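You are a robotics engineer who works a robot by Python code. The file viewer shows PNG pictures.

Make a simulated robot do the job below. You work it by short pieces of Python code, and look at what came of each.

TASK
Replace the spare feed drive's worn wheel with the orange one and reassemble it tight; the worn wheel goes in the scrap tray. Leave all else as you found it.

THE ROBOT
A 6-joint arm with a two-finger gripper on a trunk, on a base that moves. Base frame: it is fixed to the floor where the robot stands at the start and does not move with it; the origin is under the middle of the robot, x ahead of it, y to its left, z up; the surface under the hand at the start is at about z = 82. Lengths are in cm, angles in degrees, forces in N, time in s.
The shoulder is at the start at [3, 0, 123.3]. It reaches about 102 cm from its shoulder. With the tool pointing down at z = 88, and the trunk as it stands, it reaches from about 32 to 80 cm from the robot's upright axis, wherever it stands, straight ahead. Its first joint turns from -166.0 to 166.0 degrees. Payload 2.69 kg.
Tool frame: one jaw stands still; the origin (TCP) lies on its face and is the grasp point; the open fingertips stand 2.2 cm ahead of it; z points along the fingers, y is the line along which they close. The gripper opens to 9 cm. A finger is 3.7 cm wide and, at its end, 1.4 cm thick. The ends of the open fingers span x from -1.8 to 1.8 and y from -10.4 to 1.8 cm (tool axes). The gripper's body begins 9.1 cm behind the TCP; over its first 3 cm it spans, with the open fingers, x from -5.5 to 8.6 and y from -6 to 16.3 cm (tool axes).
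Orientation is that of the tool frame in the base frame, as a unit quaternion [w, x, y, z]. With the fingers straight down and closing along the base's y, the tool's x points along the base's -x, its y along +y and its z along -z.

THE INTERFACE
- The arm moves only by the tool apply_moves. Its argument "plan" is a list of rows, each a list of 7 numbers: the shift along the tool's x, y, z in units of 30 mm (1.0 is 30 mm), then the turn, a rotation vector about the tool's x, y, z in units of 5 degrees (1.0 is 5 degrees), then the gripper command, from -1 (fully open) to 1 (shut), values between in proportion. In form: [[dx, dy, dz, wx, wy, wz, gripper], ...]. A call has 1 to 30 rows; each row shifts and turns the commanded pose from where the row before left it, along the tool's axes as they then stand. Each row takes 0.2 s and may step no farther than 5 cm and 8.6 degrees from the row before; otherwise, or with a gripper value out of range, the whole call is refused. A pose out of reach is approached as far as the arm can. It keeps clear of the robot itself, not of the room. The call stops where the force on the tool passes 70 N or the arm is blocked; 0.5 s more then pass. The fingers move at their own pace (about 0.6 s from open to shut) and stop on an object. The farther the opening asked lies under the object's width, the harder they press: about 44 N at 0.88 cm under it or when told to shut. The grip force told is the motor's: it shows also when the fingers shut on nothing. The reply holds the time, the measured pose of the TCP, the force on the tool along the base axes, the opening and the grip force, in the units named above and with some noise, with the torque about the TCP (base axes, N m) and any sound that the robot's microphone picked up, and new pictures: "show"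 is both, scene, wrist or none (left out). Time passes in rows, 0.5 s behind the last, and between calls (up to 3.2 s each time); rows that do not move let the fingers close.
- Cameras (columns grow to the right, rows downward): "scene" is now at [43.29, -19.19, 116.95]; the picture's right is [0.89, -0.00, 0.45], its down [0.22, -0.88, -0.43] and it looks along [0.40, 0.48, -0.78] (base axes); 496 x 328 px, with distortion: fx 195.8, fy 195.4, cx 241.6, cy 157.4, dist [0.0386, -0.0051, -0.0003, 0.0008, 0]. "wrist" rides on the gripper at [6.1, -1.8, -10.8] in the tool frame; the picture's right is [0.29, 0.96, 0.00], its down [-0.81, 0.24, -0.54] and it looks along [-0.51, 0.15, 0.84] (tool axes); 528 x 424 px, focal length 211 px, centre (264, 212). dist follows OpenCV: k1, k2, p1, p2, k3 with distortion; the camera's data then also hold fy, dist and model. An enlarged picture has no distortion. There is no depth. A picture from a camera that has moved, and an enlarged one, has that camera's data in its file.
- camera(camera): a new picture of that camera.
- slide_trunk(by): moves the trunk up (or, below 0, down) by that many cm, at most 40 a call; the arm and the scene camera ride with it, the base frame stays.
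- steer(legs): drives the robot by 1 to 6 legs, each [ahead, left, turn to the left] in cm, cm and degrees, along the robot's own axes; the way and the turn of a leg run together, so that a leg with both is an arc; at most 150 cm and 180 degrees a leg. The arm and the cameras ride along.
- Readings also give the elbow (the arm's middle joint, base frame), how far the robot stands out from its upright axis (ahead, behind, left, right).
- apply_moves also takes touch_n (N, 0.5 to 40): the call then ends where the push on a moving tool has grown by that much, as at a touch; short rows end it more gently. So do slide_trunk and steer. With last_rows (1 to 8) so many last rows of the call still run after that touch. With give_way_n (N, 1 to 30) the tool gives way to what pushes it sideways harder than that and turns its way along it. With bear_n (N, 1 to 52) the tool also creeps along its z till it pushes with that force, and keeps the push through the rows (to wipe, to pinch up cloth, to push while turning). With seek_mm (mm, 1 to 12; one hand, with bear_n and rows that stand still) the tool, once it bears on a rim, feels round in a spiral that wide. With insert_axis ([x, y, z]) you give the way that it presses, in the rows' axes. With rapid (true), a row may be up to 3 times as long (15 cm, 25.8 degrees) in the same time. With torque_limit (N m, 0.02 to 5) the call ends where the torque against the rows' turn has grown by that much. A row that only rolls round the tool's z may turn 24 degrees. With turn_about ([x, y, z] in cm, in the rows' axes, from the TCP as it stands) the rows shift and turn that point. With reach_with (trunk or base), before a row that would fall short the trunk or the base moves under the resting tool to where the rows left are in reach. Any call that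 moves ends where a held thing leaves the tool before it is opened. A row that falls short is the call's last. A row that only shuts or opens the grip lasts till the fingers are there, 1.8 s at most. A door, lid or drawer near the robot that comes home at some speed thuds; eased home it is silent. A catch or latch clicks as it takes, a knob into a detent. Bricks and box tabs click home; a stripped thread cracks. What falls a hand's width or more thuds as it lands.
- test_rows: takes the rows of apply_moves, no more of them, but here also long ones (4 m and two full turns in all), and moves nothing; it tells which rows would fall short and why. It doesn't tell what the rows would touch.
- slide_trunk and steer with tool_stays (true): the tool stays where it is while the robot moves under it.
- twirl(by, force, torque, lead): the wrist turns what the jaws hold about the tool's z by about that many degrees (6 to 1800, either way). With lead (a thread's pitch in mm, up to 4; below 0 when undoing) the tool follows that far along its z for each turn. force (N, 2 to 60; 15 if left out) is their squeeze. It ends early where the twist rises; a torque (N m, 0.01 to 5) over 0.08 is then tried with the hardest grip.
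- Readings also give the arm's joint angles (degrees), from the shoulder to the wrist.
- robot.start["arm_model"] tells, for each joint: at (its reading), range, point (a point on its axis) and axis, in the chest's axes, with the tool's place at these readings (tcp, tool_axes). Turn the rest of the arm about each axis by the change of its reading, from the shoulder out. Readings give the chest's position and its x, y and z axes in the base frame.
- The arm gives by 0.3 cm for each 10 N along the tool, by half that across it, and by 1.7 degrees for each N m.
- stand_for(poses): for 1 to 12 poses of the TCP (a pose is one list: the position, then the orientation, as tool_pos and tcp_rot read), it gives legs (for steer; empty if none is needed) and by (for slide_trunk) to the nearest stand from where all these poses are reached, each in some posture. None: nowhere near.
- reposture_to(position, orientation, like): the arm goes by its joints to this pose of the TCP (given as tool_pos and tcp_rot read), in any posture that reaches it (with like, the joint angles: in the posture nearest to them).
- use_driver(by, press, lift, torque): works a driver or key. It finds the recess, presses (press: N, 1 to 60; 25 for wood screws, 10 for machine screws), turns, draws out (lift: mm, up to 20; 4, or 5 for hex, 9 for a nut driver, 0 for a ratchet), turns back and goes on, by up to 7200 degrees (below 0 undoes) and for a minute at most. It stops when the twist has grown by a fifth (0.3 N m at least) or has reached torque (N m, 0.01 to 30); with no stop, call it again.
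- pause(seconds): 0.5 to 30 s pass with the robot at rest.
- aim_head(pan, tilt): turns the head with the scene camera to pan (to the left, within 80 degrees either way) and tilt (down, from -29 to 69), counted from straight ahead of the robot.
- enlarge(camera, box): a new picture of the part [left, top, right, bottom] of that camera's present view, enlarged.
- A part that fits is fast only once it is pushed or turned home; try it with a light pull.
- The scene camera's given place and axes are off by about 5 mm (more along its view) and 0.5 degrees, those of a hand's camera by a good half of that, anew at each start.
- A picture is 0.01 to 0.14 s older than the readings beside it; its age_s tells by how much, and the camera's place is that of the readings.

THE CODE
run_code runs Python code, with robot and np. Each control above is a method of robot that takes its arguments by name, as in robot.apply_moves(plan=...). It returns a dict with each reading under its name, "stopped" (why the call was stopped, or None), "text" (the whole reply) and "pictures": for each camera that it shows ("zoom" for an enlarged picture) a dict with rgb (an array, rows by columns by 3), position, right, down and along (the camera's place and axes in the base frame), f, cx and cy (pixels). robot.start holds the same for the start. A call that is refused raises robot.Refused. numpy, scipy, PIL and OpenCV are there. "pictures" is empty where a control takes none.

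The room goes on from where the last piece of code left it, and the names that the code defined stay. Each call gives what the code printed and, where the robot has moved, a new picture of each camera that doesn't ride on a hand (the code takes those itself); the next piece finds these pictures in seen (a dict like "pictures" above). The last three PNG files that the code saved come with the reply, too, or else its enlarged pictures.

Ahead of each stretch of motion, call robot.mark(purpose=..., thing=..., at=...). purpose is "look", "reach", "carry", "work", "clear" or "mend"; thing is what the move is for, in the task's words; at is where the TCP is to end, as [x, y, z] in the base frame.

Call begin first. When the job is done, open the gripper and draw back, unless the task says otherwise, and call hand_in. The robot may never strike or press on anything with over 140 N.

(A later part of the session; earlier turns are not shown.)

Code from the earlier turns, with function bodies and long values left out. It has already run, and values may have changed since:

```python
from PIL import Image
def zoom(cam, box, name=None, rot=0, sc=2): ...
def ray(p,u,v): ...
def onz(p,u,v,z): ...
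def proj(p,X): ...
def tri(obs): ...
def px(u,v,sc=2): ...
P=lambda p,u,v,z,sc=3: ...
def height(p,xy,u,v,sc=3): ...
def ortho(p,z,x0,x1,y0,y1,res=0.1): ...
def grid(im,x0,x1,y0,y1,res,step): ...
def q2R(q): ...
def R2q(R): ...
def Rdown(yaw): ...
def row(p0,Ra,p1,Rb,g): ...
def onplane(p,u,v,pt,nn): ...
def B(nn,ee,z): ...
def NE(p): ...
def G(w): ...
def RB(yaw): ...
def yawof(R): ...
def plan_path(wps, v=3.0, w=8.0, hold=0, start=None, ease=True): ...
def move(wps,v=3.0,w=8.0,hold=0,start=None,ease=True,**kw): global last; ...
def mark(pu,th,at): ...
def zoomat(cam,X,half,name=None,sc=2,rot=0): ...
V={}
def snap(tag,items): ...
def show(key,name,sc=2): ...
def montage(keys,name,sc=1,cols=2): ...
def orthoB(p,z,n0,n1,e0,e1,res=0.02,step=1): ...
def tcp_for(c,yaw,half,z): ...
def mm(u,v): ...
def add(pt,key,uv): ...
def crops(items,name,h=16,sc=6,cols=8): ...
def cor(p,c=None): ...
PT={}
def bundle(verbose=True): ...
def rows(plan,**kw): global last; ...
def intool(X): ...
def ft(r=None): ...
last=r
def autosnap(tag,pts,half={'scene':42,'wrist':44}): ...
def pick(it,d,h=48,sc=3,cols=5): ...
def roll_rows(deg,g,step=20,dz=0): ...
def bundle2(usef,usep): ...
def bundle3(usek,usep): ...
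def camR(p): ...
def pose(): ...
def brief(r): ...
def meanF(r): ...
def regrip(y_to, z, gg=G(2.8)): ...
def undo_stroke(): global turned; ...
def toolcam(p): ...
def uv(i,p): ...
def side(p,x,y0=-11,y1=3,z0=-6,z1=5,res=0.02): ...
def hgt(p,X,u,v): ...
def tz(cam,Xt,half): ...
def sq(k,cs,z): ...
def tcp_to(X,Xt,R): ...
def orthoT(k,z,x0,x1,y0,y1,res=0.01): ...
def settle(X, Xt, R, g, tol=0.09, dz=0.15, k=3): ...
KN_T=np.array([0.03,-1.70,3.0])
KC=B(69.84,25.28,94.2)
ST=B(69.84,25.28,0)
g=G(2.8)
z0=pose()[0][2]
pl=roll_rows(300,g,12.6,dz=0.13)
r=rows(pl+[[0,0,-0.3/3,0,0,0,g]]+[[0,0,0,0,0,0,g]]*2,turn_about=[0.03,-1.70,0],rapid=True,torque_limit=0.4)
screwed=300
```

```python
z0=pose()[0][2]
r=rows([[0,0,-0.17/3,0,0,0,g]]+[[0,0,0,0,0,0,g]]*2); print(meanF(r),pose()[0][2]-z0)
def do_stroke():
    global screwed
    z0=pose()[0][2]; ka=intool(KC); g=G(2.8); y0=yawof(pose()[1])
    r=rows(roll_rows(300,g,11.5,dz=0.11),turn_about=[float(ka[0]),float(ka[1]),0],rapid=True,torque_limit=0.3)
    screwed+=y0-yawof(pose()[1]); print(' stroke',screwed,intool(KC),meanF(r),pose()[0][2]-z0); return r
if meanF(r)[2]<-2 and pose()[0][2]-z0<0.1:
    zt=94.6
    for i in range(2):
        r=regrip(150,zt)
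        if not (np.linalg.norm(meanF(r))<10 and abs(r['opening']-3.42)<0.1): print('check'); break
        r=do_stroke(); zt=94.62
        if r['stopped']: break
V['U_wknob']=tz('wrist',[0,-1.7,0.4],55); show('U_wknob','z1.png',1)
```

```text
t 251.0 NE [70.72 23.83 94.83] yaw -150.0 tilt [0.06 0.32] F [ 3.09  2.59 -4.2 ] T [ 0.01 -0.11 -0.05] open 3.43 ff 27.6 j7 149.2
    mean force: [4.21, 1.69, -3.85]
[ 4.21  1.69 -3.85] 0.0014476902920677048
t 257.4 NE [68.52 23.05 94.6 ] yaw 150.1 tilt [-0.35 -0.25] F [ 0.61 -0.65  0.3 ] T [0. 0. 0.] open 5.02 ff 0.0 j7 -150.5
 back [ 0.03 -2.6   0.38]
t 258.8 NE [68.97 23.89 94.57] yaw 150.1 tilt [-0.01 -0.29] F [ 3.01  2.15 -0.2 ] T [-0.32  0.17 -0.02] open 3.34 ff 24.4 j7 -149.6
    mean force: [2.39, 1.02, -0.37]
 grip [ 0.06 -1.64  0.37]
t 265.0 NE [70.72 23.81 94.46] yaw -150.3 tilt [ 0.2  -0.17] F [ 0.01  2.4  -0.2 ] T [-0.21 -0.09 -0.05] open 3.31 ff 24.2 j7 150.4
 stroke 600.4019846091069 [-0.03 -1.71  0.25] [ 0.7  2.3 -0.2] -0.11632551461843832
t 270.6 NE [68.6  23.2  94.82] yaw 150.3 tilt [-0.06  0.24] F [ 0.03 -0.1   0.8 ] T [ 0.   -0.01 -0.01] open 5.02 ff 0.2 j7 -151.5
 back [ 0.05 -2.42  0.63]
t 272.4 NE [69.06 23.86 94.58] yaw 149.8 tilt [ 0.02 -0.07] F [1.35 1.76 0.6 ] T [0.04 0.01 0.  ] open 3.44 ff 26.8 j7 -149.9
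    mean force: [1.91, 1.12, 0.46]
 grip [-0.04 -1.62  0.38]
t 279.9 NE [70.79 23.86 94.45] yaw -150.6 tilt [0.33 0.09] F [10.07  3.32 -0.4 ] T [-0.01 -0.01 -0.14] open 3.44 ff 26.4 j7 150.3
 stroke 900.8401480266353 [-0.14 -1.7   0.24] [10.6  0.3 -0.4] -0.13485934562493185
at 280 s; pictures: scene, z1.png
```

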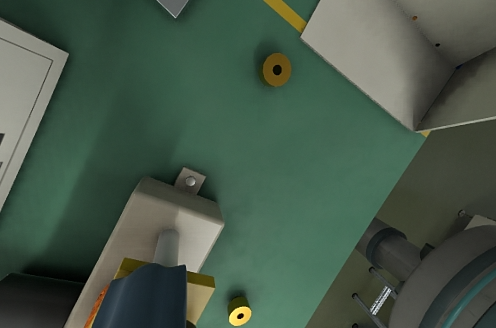

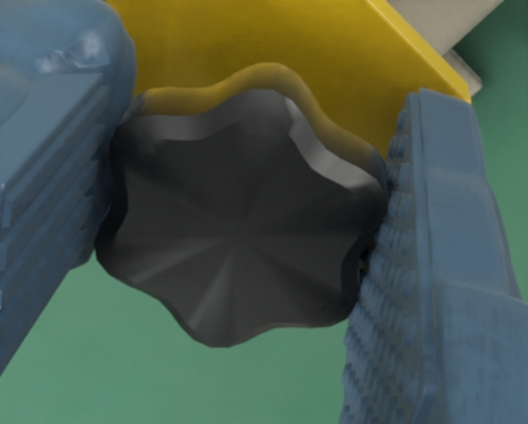

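```python
def ktorque(r=None):
    r=r or last; F=np.array(r['wrist_force']); T=np.array(r['wrist_torque']); return float((T-np.cross((KC-pose()[0])/100,F))[2])
r=regrip(149.4,94.5)
g=G(2.8)
if np.linalg.norm(meanF(r))<10 and abs(r['opening']-3.42)<0.13:
    for i in range(3):
        y0=yawof(pose()[1]); z0=pose()[0][2]
        r=rows([[0,0,0.0012/3,0,0,3.33/5,g]]*30,turn_about=[0.03,-1.70,0],torque_limit=0.25)
        screwed+=y0-yawof(pose()[1]); print(screwed,ktorque(),intool(KC))
        if r['stopped']: break
V['U_wknob']=tz('wrist',[0,-1.7,0.4],55); show('U_wknob','z1.png',1)
```

```text
t 286.3 NE [68.42 23.19 94.68] yaw 149.9 tilt [-0.41 -0.11] F [0.07 0.12 0.2 ] T [ 0.01 -0.01  0.  ] open 5.04 ff 0.0 j7 -150.5
 back [ 0.18 -2.52  0.47]
t 288.5 NE [69.04 23.87 94.51] yaw 149.4 tilt [ 0.14 -0.11] F [ 3.13  3.85 -0.6 ] T [-0.   -0.03  0.  ] open 3.45 ff 26.5 j7 -149.4
    mean force: [3.85, 2.62, 0.03]
 grip [-0.03 -1.62  0.31]
t 295.3 NE [68.54 26.53 94.5 ] yaw 49.6 tilt [ 0.05 -0.03] F [-2.49  2.39 -1.  ] T [ 0.02 -0.07  0.05] open 3.45 ff 26.6 j7 -47.1
1000.6249880698126 0.049956648134658735 [ 0.11 -1.8   0.3 ]
t 302.1 NE [71.2  26.5  94.46] yaw -48.7 tilt [-0.05 -0.06] F [-0.49  1.63  2.2 ] T [-0.04  0.08 -0.3 ] open 3.45 ff 26.2 j7 51.2
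    stopped in row 30: the torque grew by the amount asked; the commanded pose is now the measured one
1098.9765566526876 -0.27197375737890195 [-0.02 -1.82  0.26]
at 302 s; pictures: scene, z1.png
```

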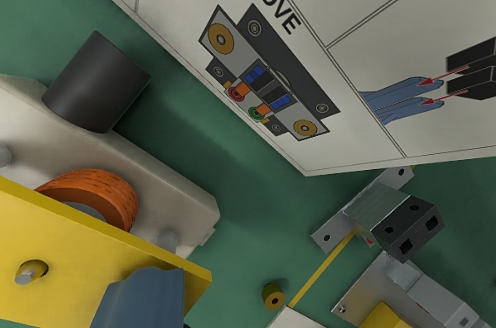

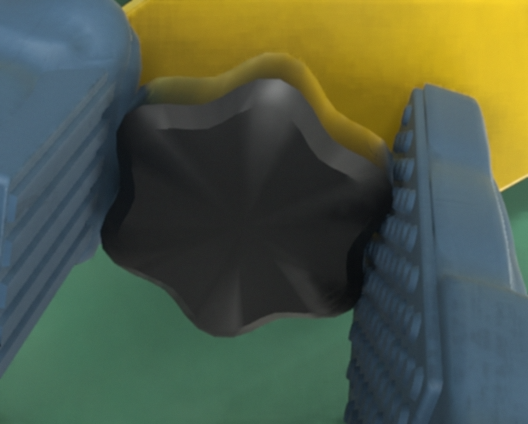

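```python
mark('work','star knob (tighten)',pose()[0])
r=rows([[0,0,0,0,0,0.3/5,1]]+[[0,0,0,0,0,0.6/5,1]]*4+[[0,0,0,0,0,0,1]]*2,turn_about=[0.03,-1.70,0],torque_limit=1.2)
print(ktorque())
V['V_wknob']=tz('wrist',[0,-1.7,0.4],55)
Image.fromarray(np.hstack([orthoB(cor(V[k]),94.1,66.5,73.5,22,29,0.0125) for k in ('U_wknob','V_wknob')])).save('o.png')
```

```text
t 304.1 NE [71.24 26.48 94.46] yaw -50.7 tilt [-0.03 -0.02] F [-3.44 -1.76 -0.3 ] T [-0.08 -0.12  0.03] open 3.4 ff 41.9 j7 53.1
    mean force: [-0.34, 1.29, 0.05]
0.04671249425260934
at 304 s; pictures: scene, o.png
```

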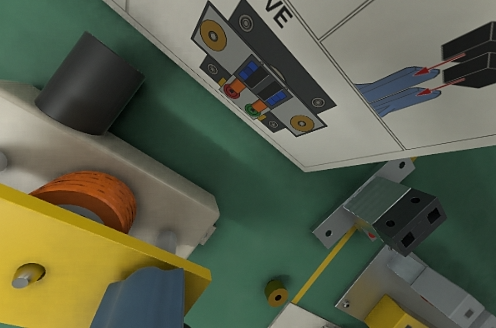

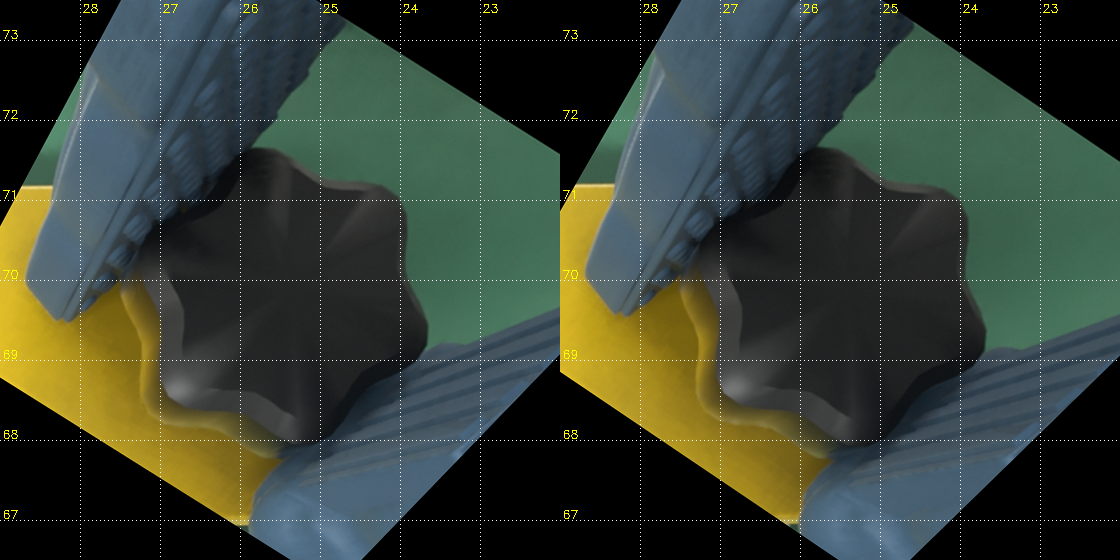

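```python
for i in range(4):
    r=rows([[0,0,0,0,0,0.7/5,1]]*3,turn_about=[0.03,-1.70,0]); t=ktorque(); print(t)
    if t>0.6 or r['stopped'] or 'sound' in r['text']: break
V['W_wknob']=tz('wrist',[0,-1.7,0.4],55)
Image.fromarray(np.hstack([orthoB(cor(V[k]),94.1,66.5,73.5,22,29,0.0125) for k in ('V_wknob','W_wknob')])).save('o.png')
```

```text
t 305.0 NE [71.29 26.45 94.45] yaw -52.2 tilt [-0.09 -0.06] F [-2.6  -0.04  0.7 ] T [ 0.15 -0.09  0.43] open 3.4 ff 42.2 j7 54.7
0.459832706306127
t 305.7 NE [71.31 26.36 94.45] yaw -54.0 tilt [-0.   -0.12] F [1.7  3.74 0.2 ] T [0.06 0.04 0.43] open 3.4 ff 41.7 j7 56.5
0.4666230769164309
t 306.5 NE [71.32 26.27 94.45] yaw -56.1 tilt [-0.21 -0.01] F [-1.83  3.    0.5 ] T [-0.04 -0.11  0.45] open 3.4 ff 42.2 j7 58.3
0.512499798327773
t 307.3 NE [71.42 26.27 94.47] yaw -58.2 tilt [-0.26  0.05] F [-4.01  1.2  -0.3 ] T [-0.2   0.08  0.4 ] open 3.4 ff 42.0 j7 60.2
0.45856995721462046
at 307 s; pictures: scene, o.png
```

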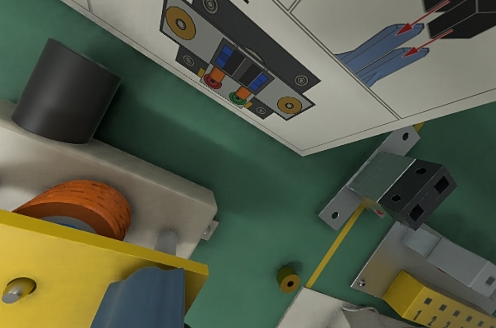

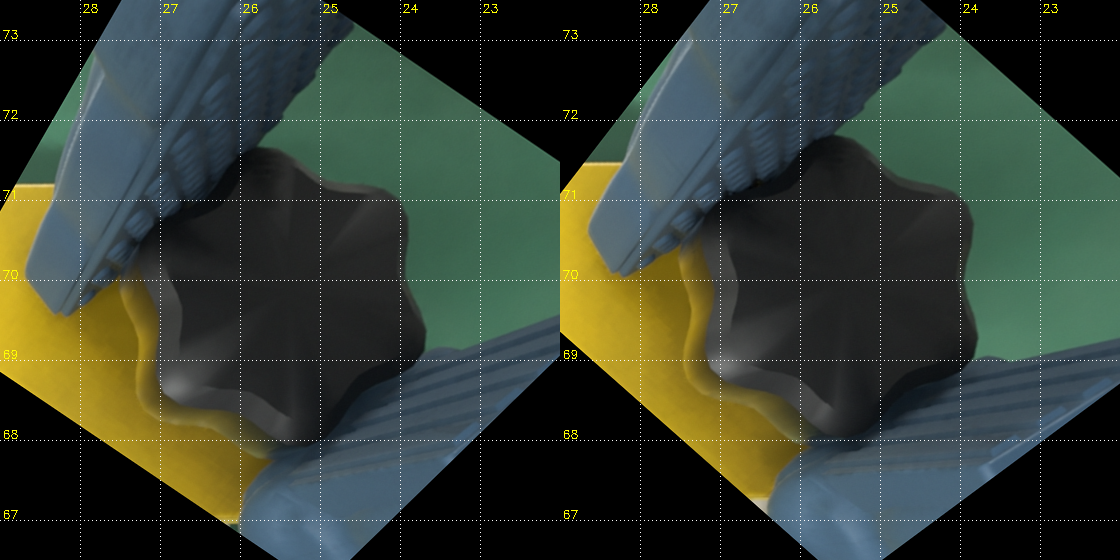

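```python
print(last['text'])
ims=[orthoT(k,0.3,-2.5,2.5,-4.2,0.8) for k in ('U_wknob','V_wknob','W_wknob')]
Image.fromarray((255*(np.hstack(ims)/255)**.6).astype(np.uint8)).save('o.png')
```

```text
t: 307.3
tool_pos: [75.89, 4.72, 94.55]
tcp_rot: [-0.002, 0.607, 0.795, -0.001]
wrist_force: [-3.5, 2.3, -0.3]
wrist_torque: [-0.17, 0.13, 0.4]
opening: 3.4
finger_force: 42.0
joint angles: [-2.2, 49.8, 0.0, 93.9, 0.2, 36.3, 60.2]
elbow: [51.28, 11.04, 146.45]
joints allow a turn about the tool's z of: [110.0, -230.0]
trunk travel left (down, up): [-30.1, 23.9]
robot x, y, heading: [15.89, 20.41, -17.0]
stands out: [75.3, 27.0, 27.0, 27.0]
chest position: [16.05, 20.33, 123.18]
chest axes: [[0.958, -0.2868, -0.0038], [0.2868, 0.958, -0.0005], [0.0037, -0.0006, 1.0]]
head pan, tilt: [-14.9, 14.9]
at 307 s; pictures: o.png
```

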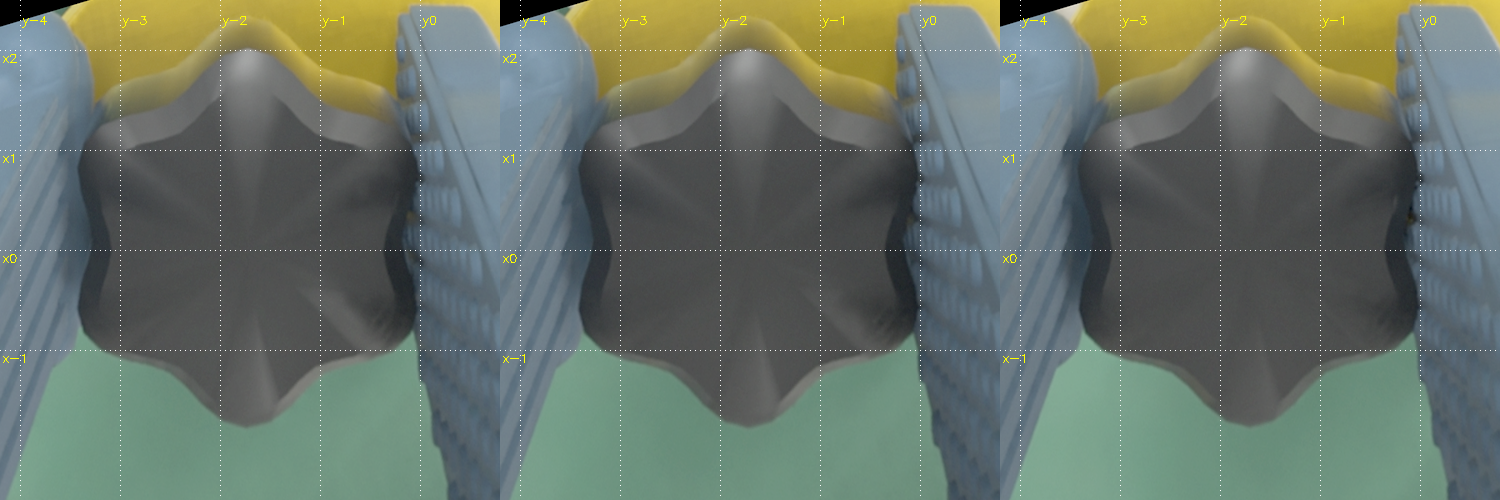

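```python
r=rows([[0,0,0,0,0,1.0/5,1]]*12,turn_about=[0.03,-1.70,0],torque_limit=0.4); print(ktorque())
```

```text
t 311.1 NE [71.54 25.86 94.47] yaw -70.3 tilt [-0.11 -0.19] F [ 0.61 -0.65  0.5 ] T [-0.13  0.22  0.44] open 3.37 ff 39.7 j7 72.6
0.4254109670373133
at 311 s; pictures: scene
```

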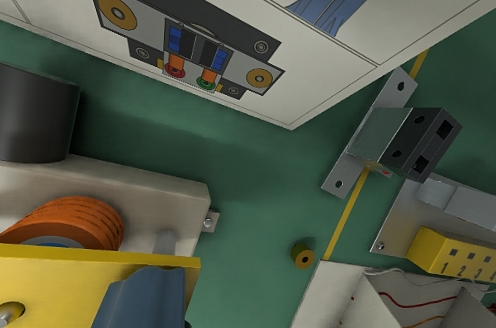

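```python
V['X_wknob']=tz('wrist',[0,-1.7,0.4],55)
ims=[orthoT(k,0.3,-2.5,2.5,-4.2,0.8) for k in ('V_wknob','W_wknob','X_wknob')]
Image.fromarray((255*(np.hstack(ims)/255)**.6).astype(np.uint8)).save('o.png')
snap('X',[('pinM','scene',PT['pinM'],42)]); montage(['X_pinM','X_wrist'],'m.png')
```

```text
at 311 s; pictures: o.png, m.png
```

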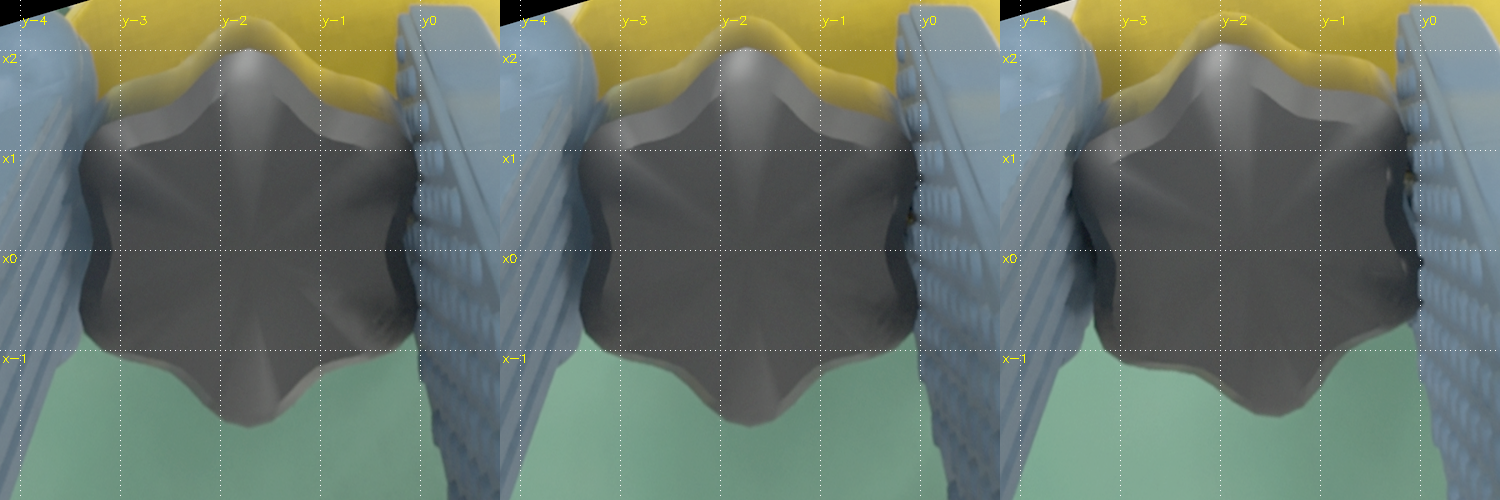

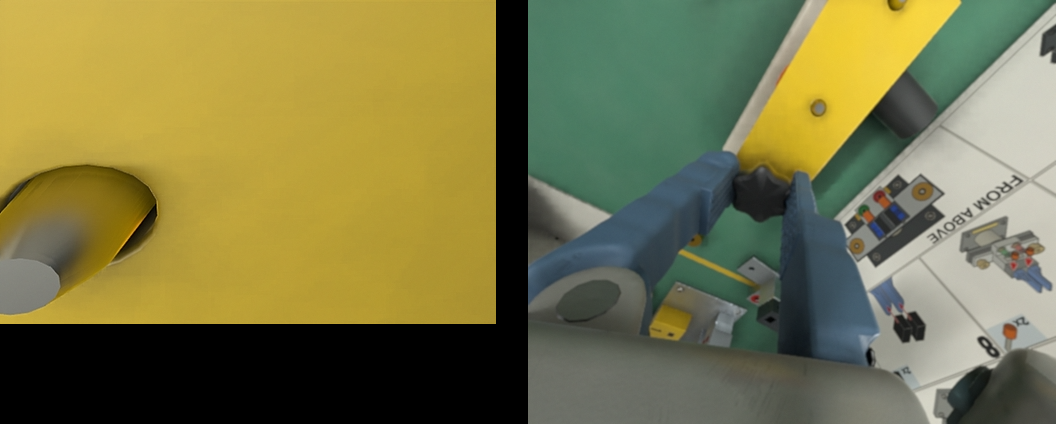

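```python
END=B(53,32,106)
mark('clear','spare feed drive',END)
r=rows([[0,0,0,0,0,0,G(3.5)],[0,0,0,0,0,0,G(4.3)],[0,0.2/3,0,0,0,0,G(5)],[0,0.3/3,-0.1/3,0,0,0,G(5.5)],[0,0.1/3,-1/3,0,0,0,G(6)],[0,0,-2/3,0,0,0,G(6.5)],[0,0,-2/3,0,0,0,G(7)]])
snap('Y',[('wknob','wrist',KC,50)])
r=move([(B(67,29,103),RB(-45),G(8)),(END,RB(45),-1)],v=3,w=7.5)
snap('Z',[('drive','scene',B(69.8,31,89),75),('tray','scene',B(67.6,52.4,83),50)])
montage(['b_drive','Z_drive','Y_wknob','Z_tray'],'m.png')
Image.fromarray(np.vstack([orthoB(cor(V[k]),81.6,44,86,0,66,0.07,5) for k in ('b_scene','Z_scene')])).save('o.png')
Image.fromarray(np.vstack([orthoB(cor(V[k]),91.52,65,74,22,40,0.02) for k in ('b_drive','Z_drive')])).save('o2.png')
```

```text
t 313.2 NE [72.28 26.1  99.62] yaw -71.2 tilt [0.03 0.  ] F [ 0.19 -0.99 -0.8 ] T [0.03 0.02 0.  ] open 6.97 ff 0.1 j7 73.3
t 317.5 NE [ 52.86  32.02 105.81] yaw 45.0 tilt [ 0.11 -0.02] F [0.83 0.35 0.1 ] T [-0.01 -0.   -0.02] open 8.95 ff 0.1 j7 -33.7
at 318 s; pictures: scene, m.png, o.png, o2.png
```

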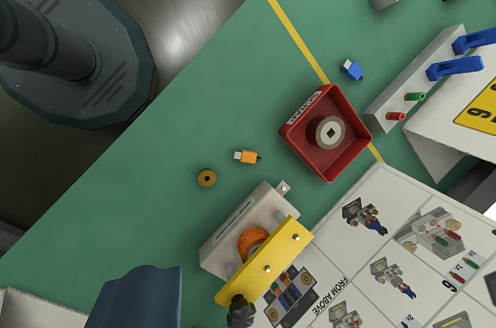

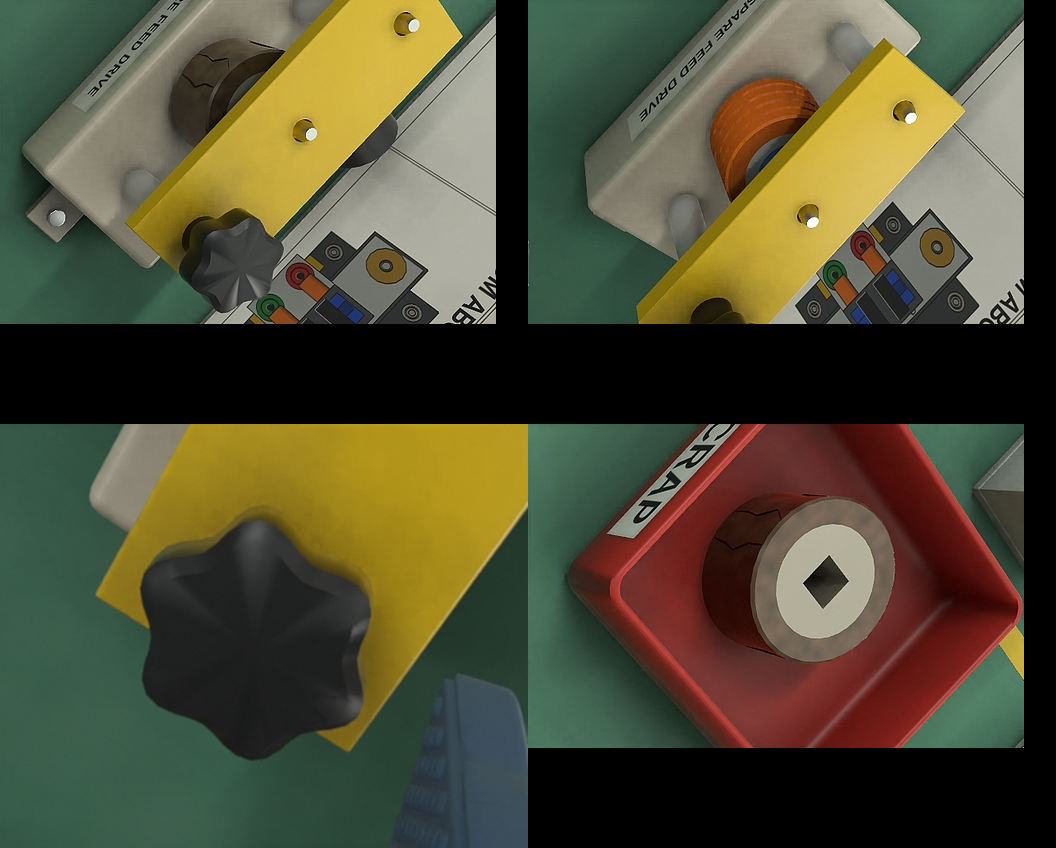

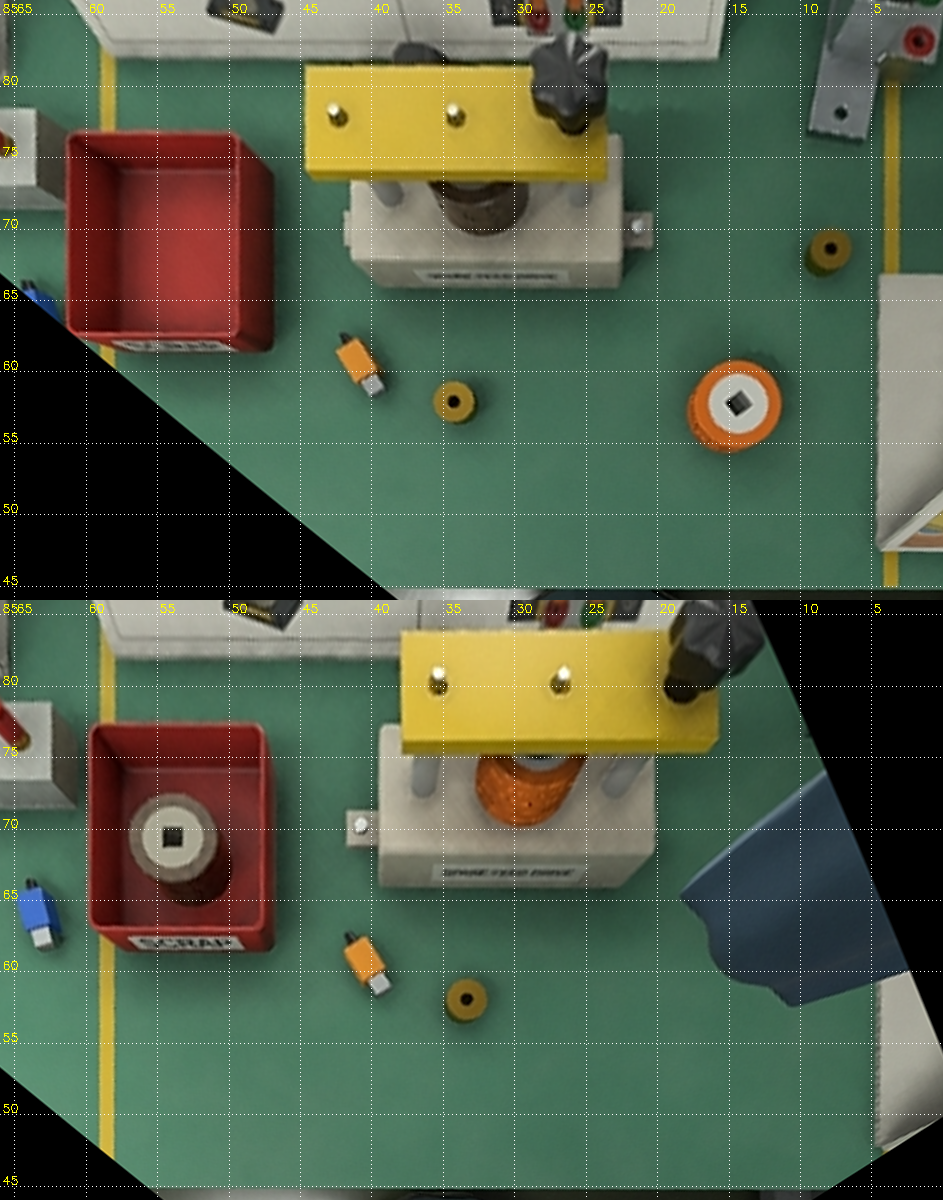

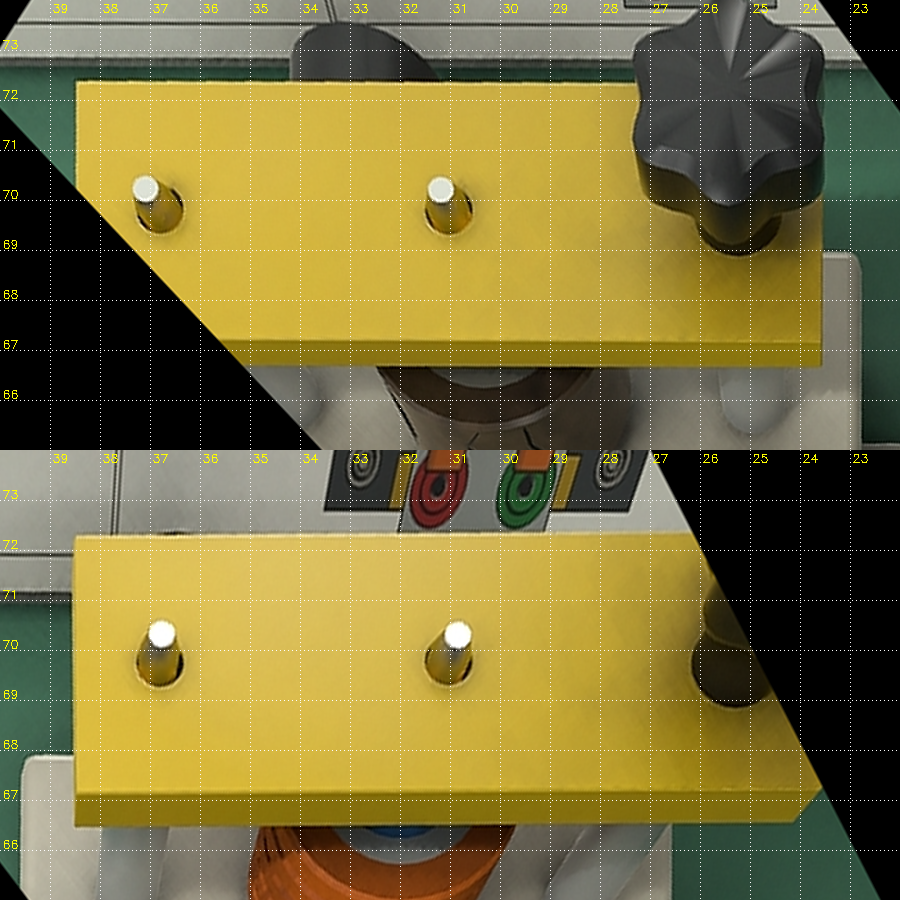

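Request:
hand_in()

```text
Handed in.
```

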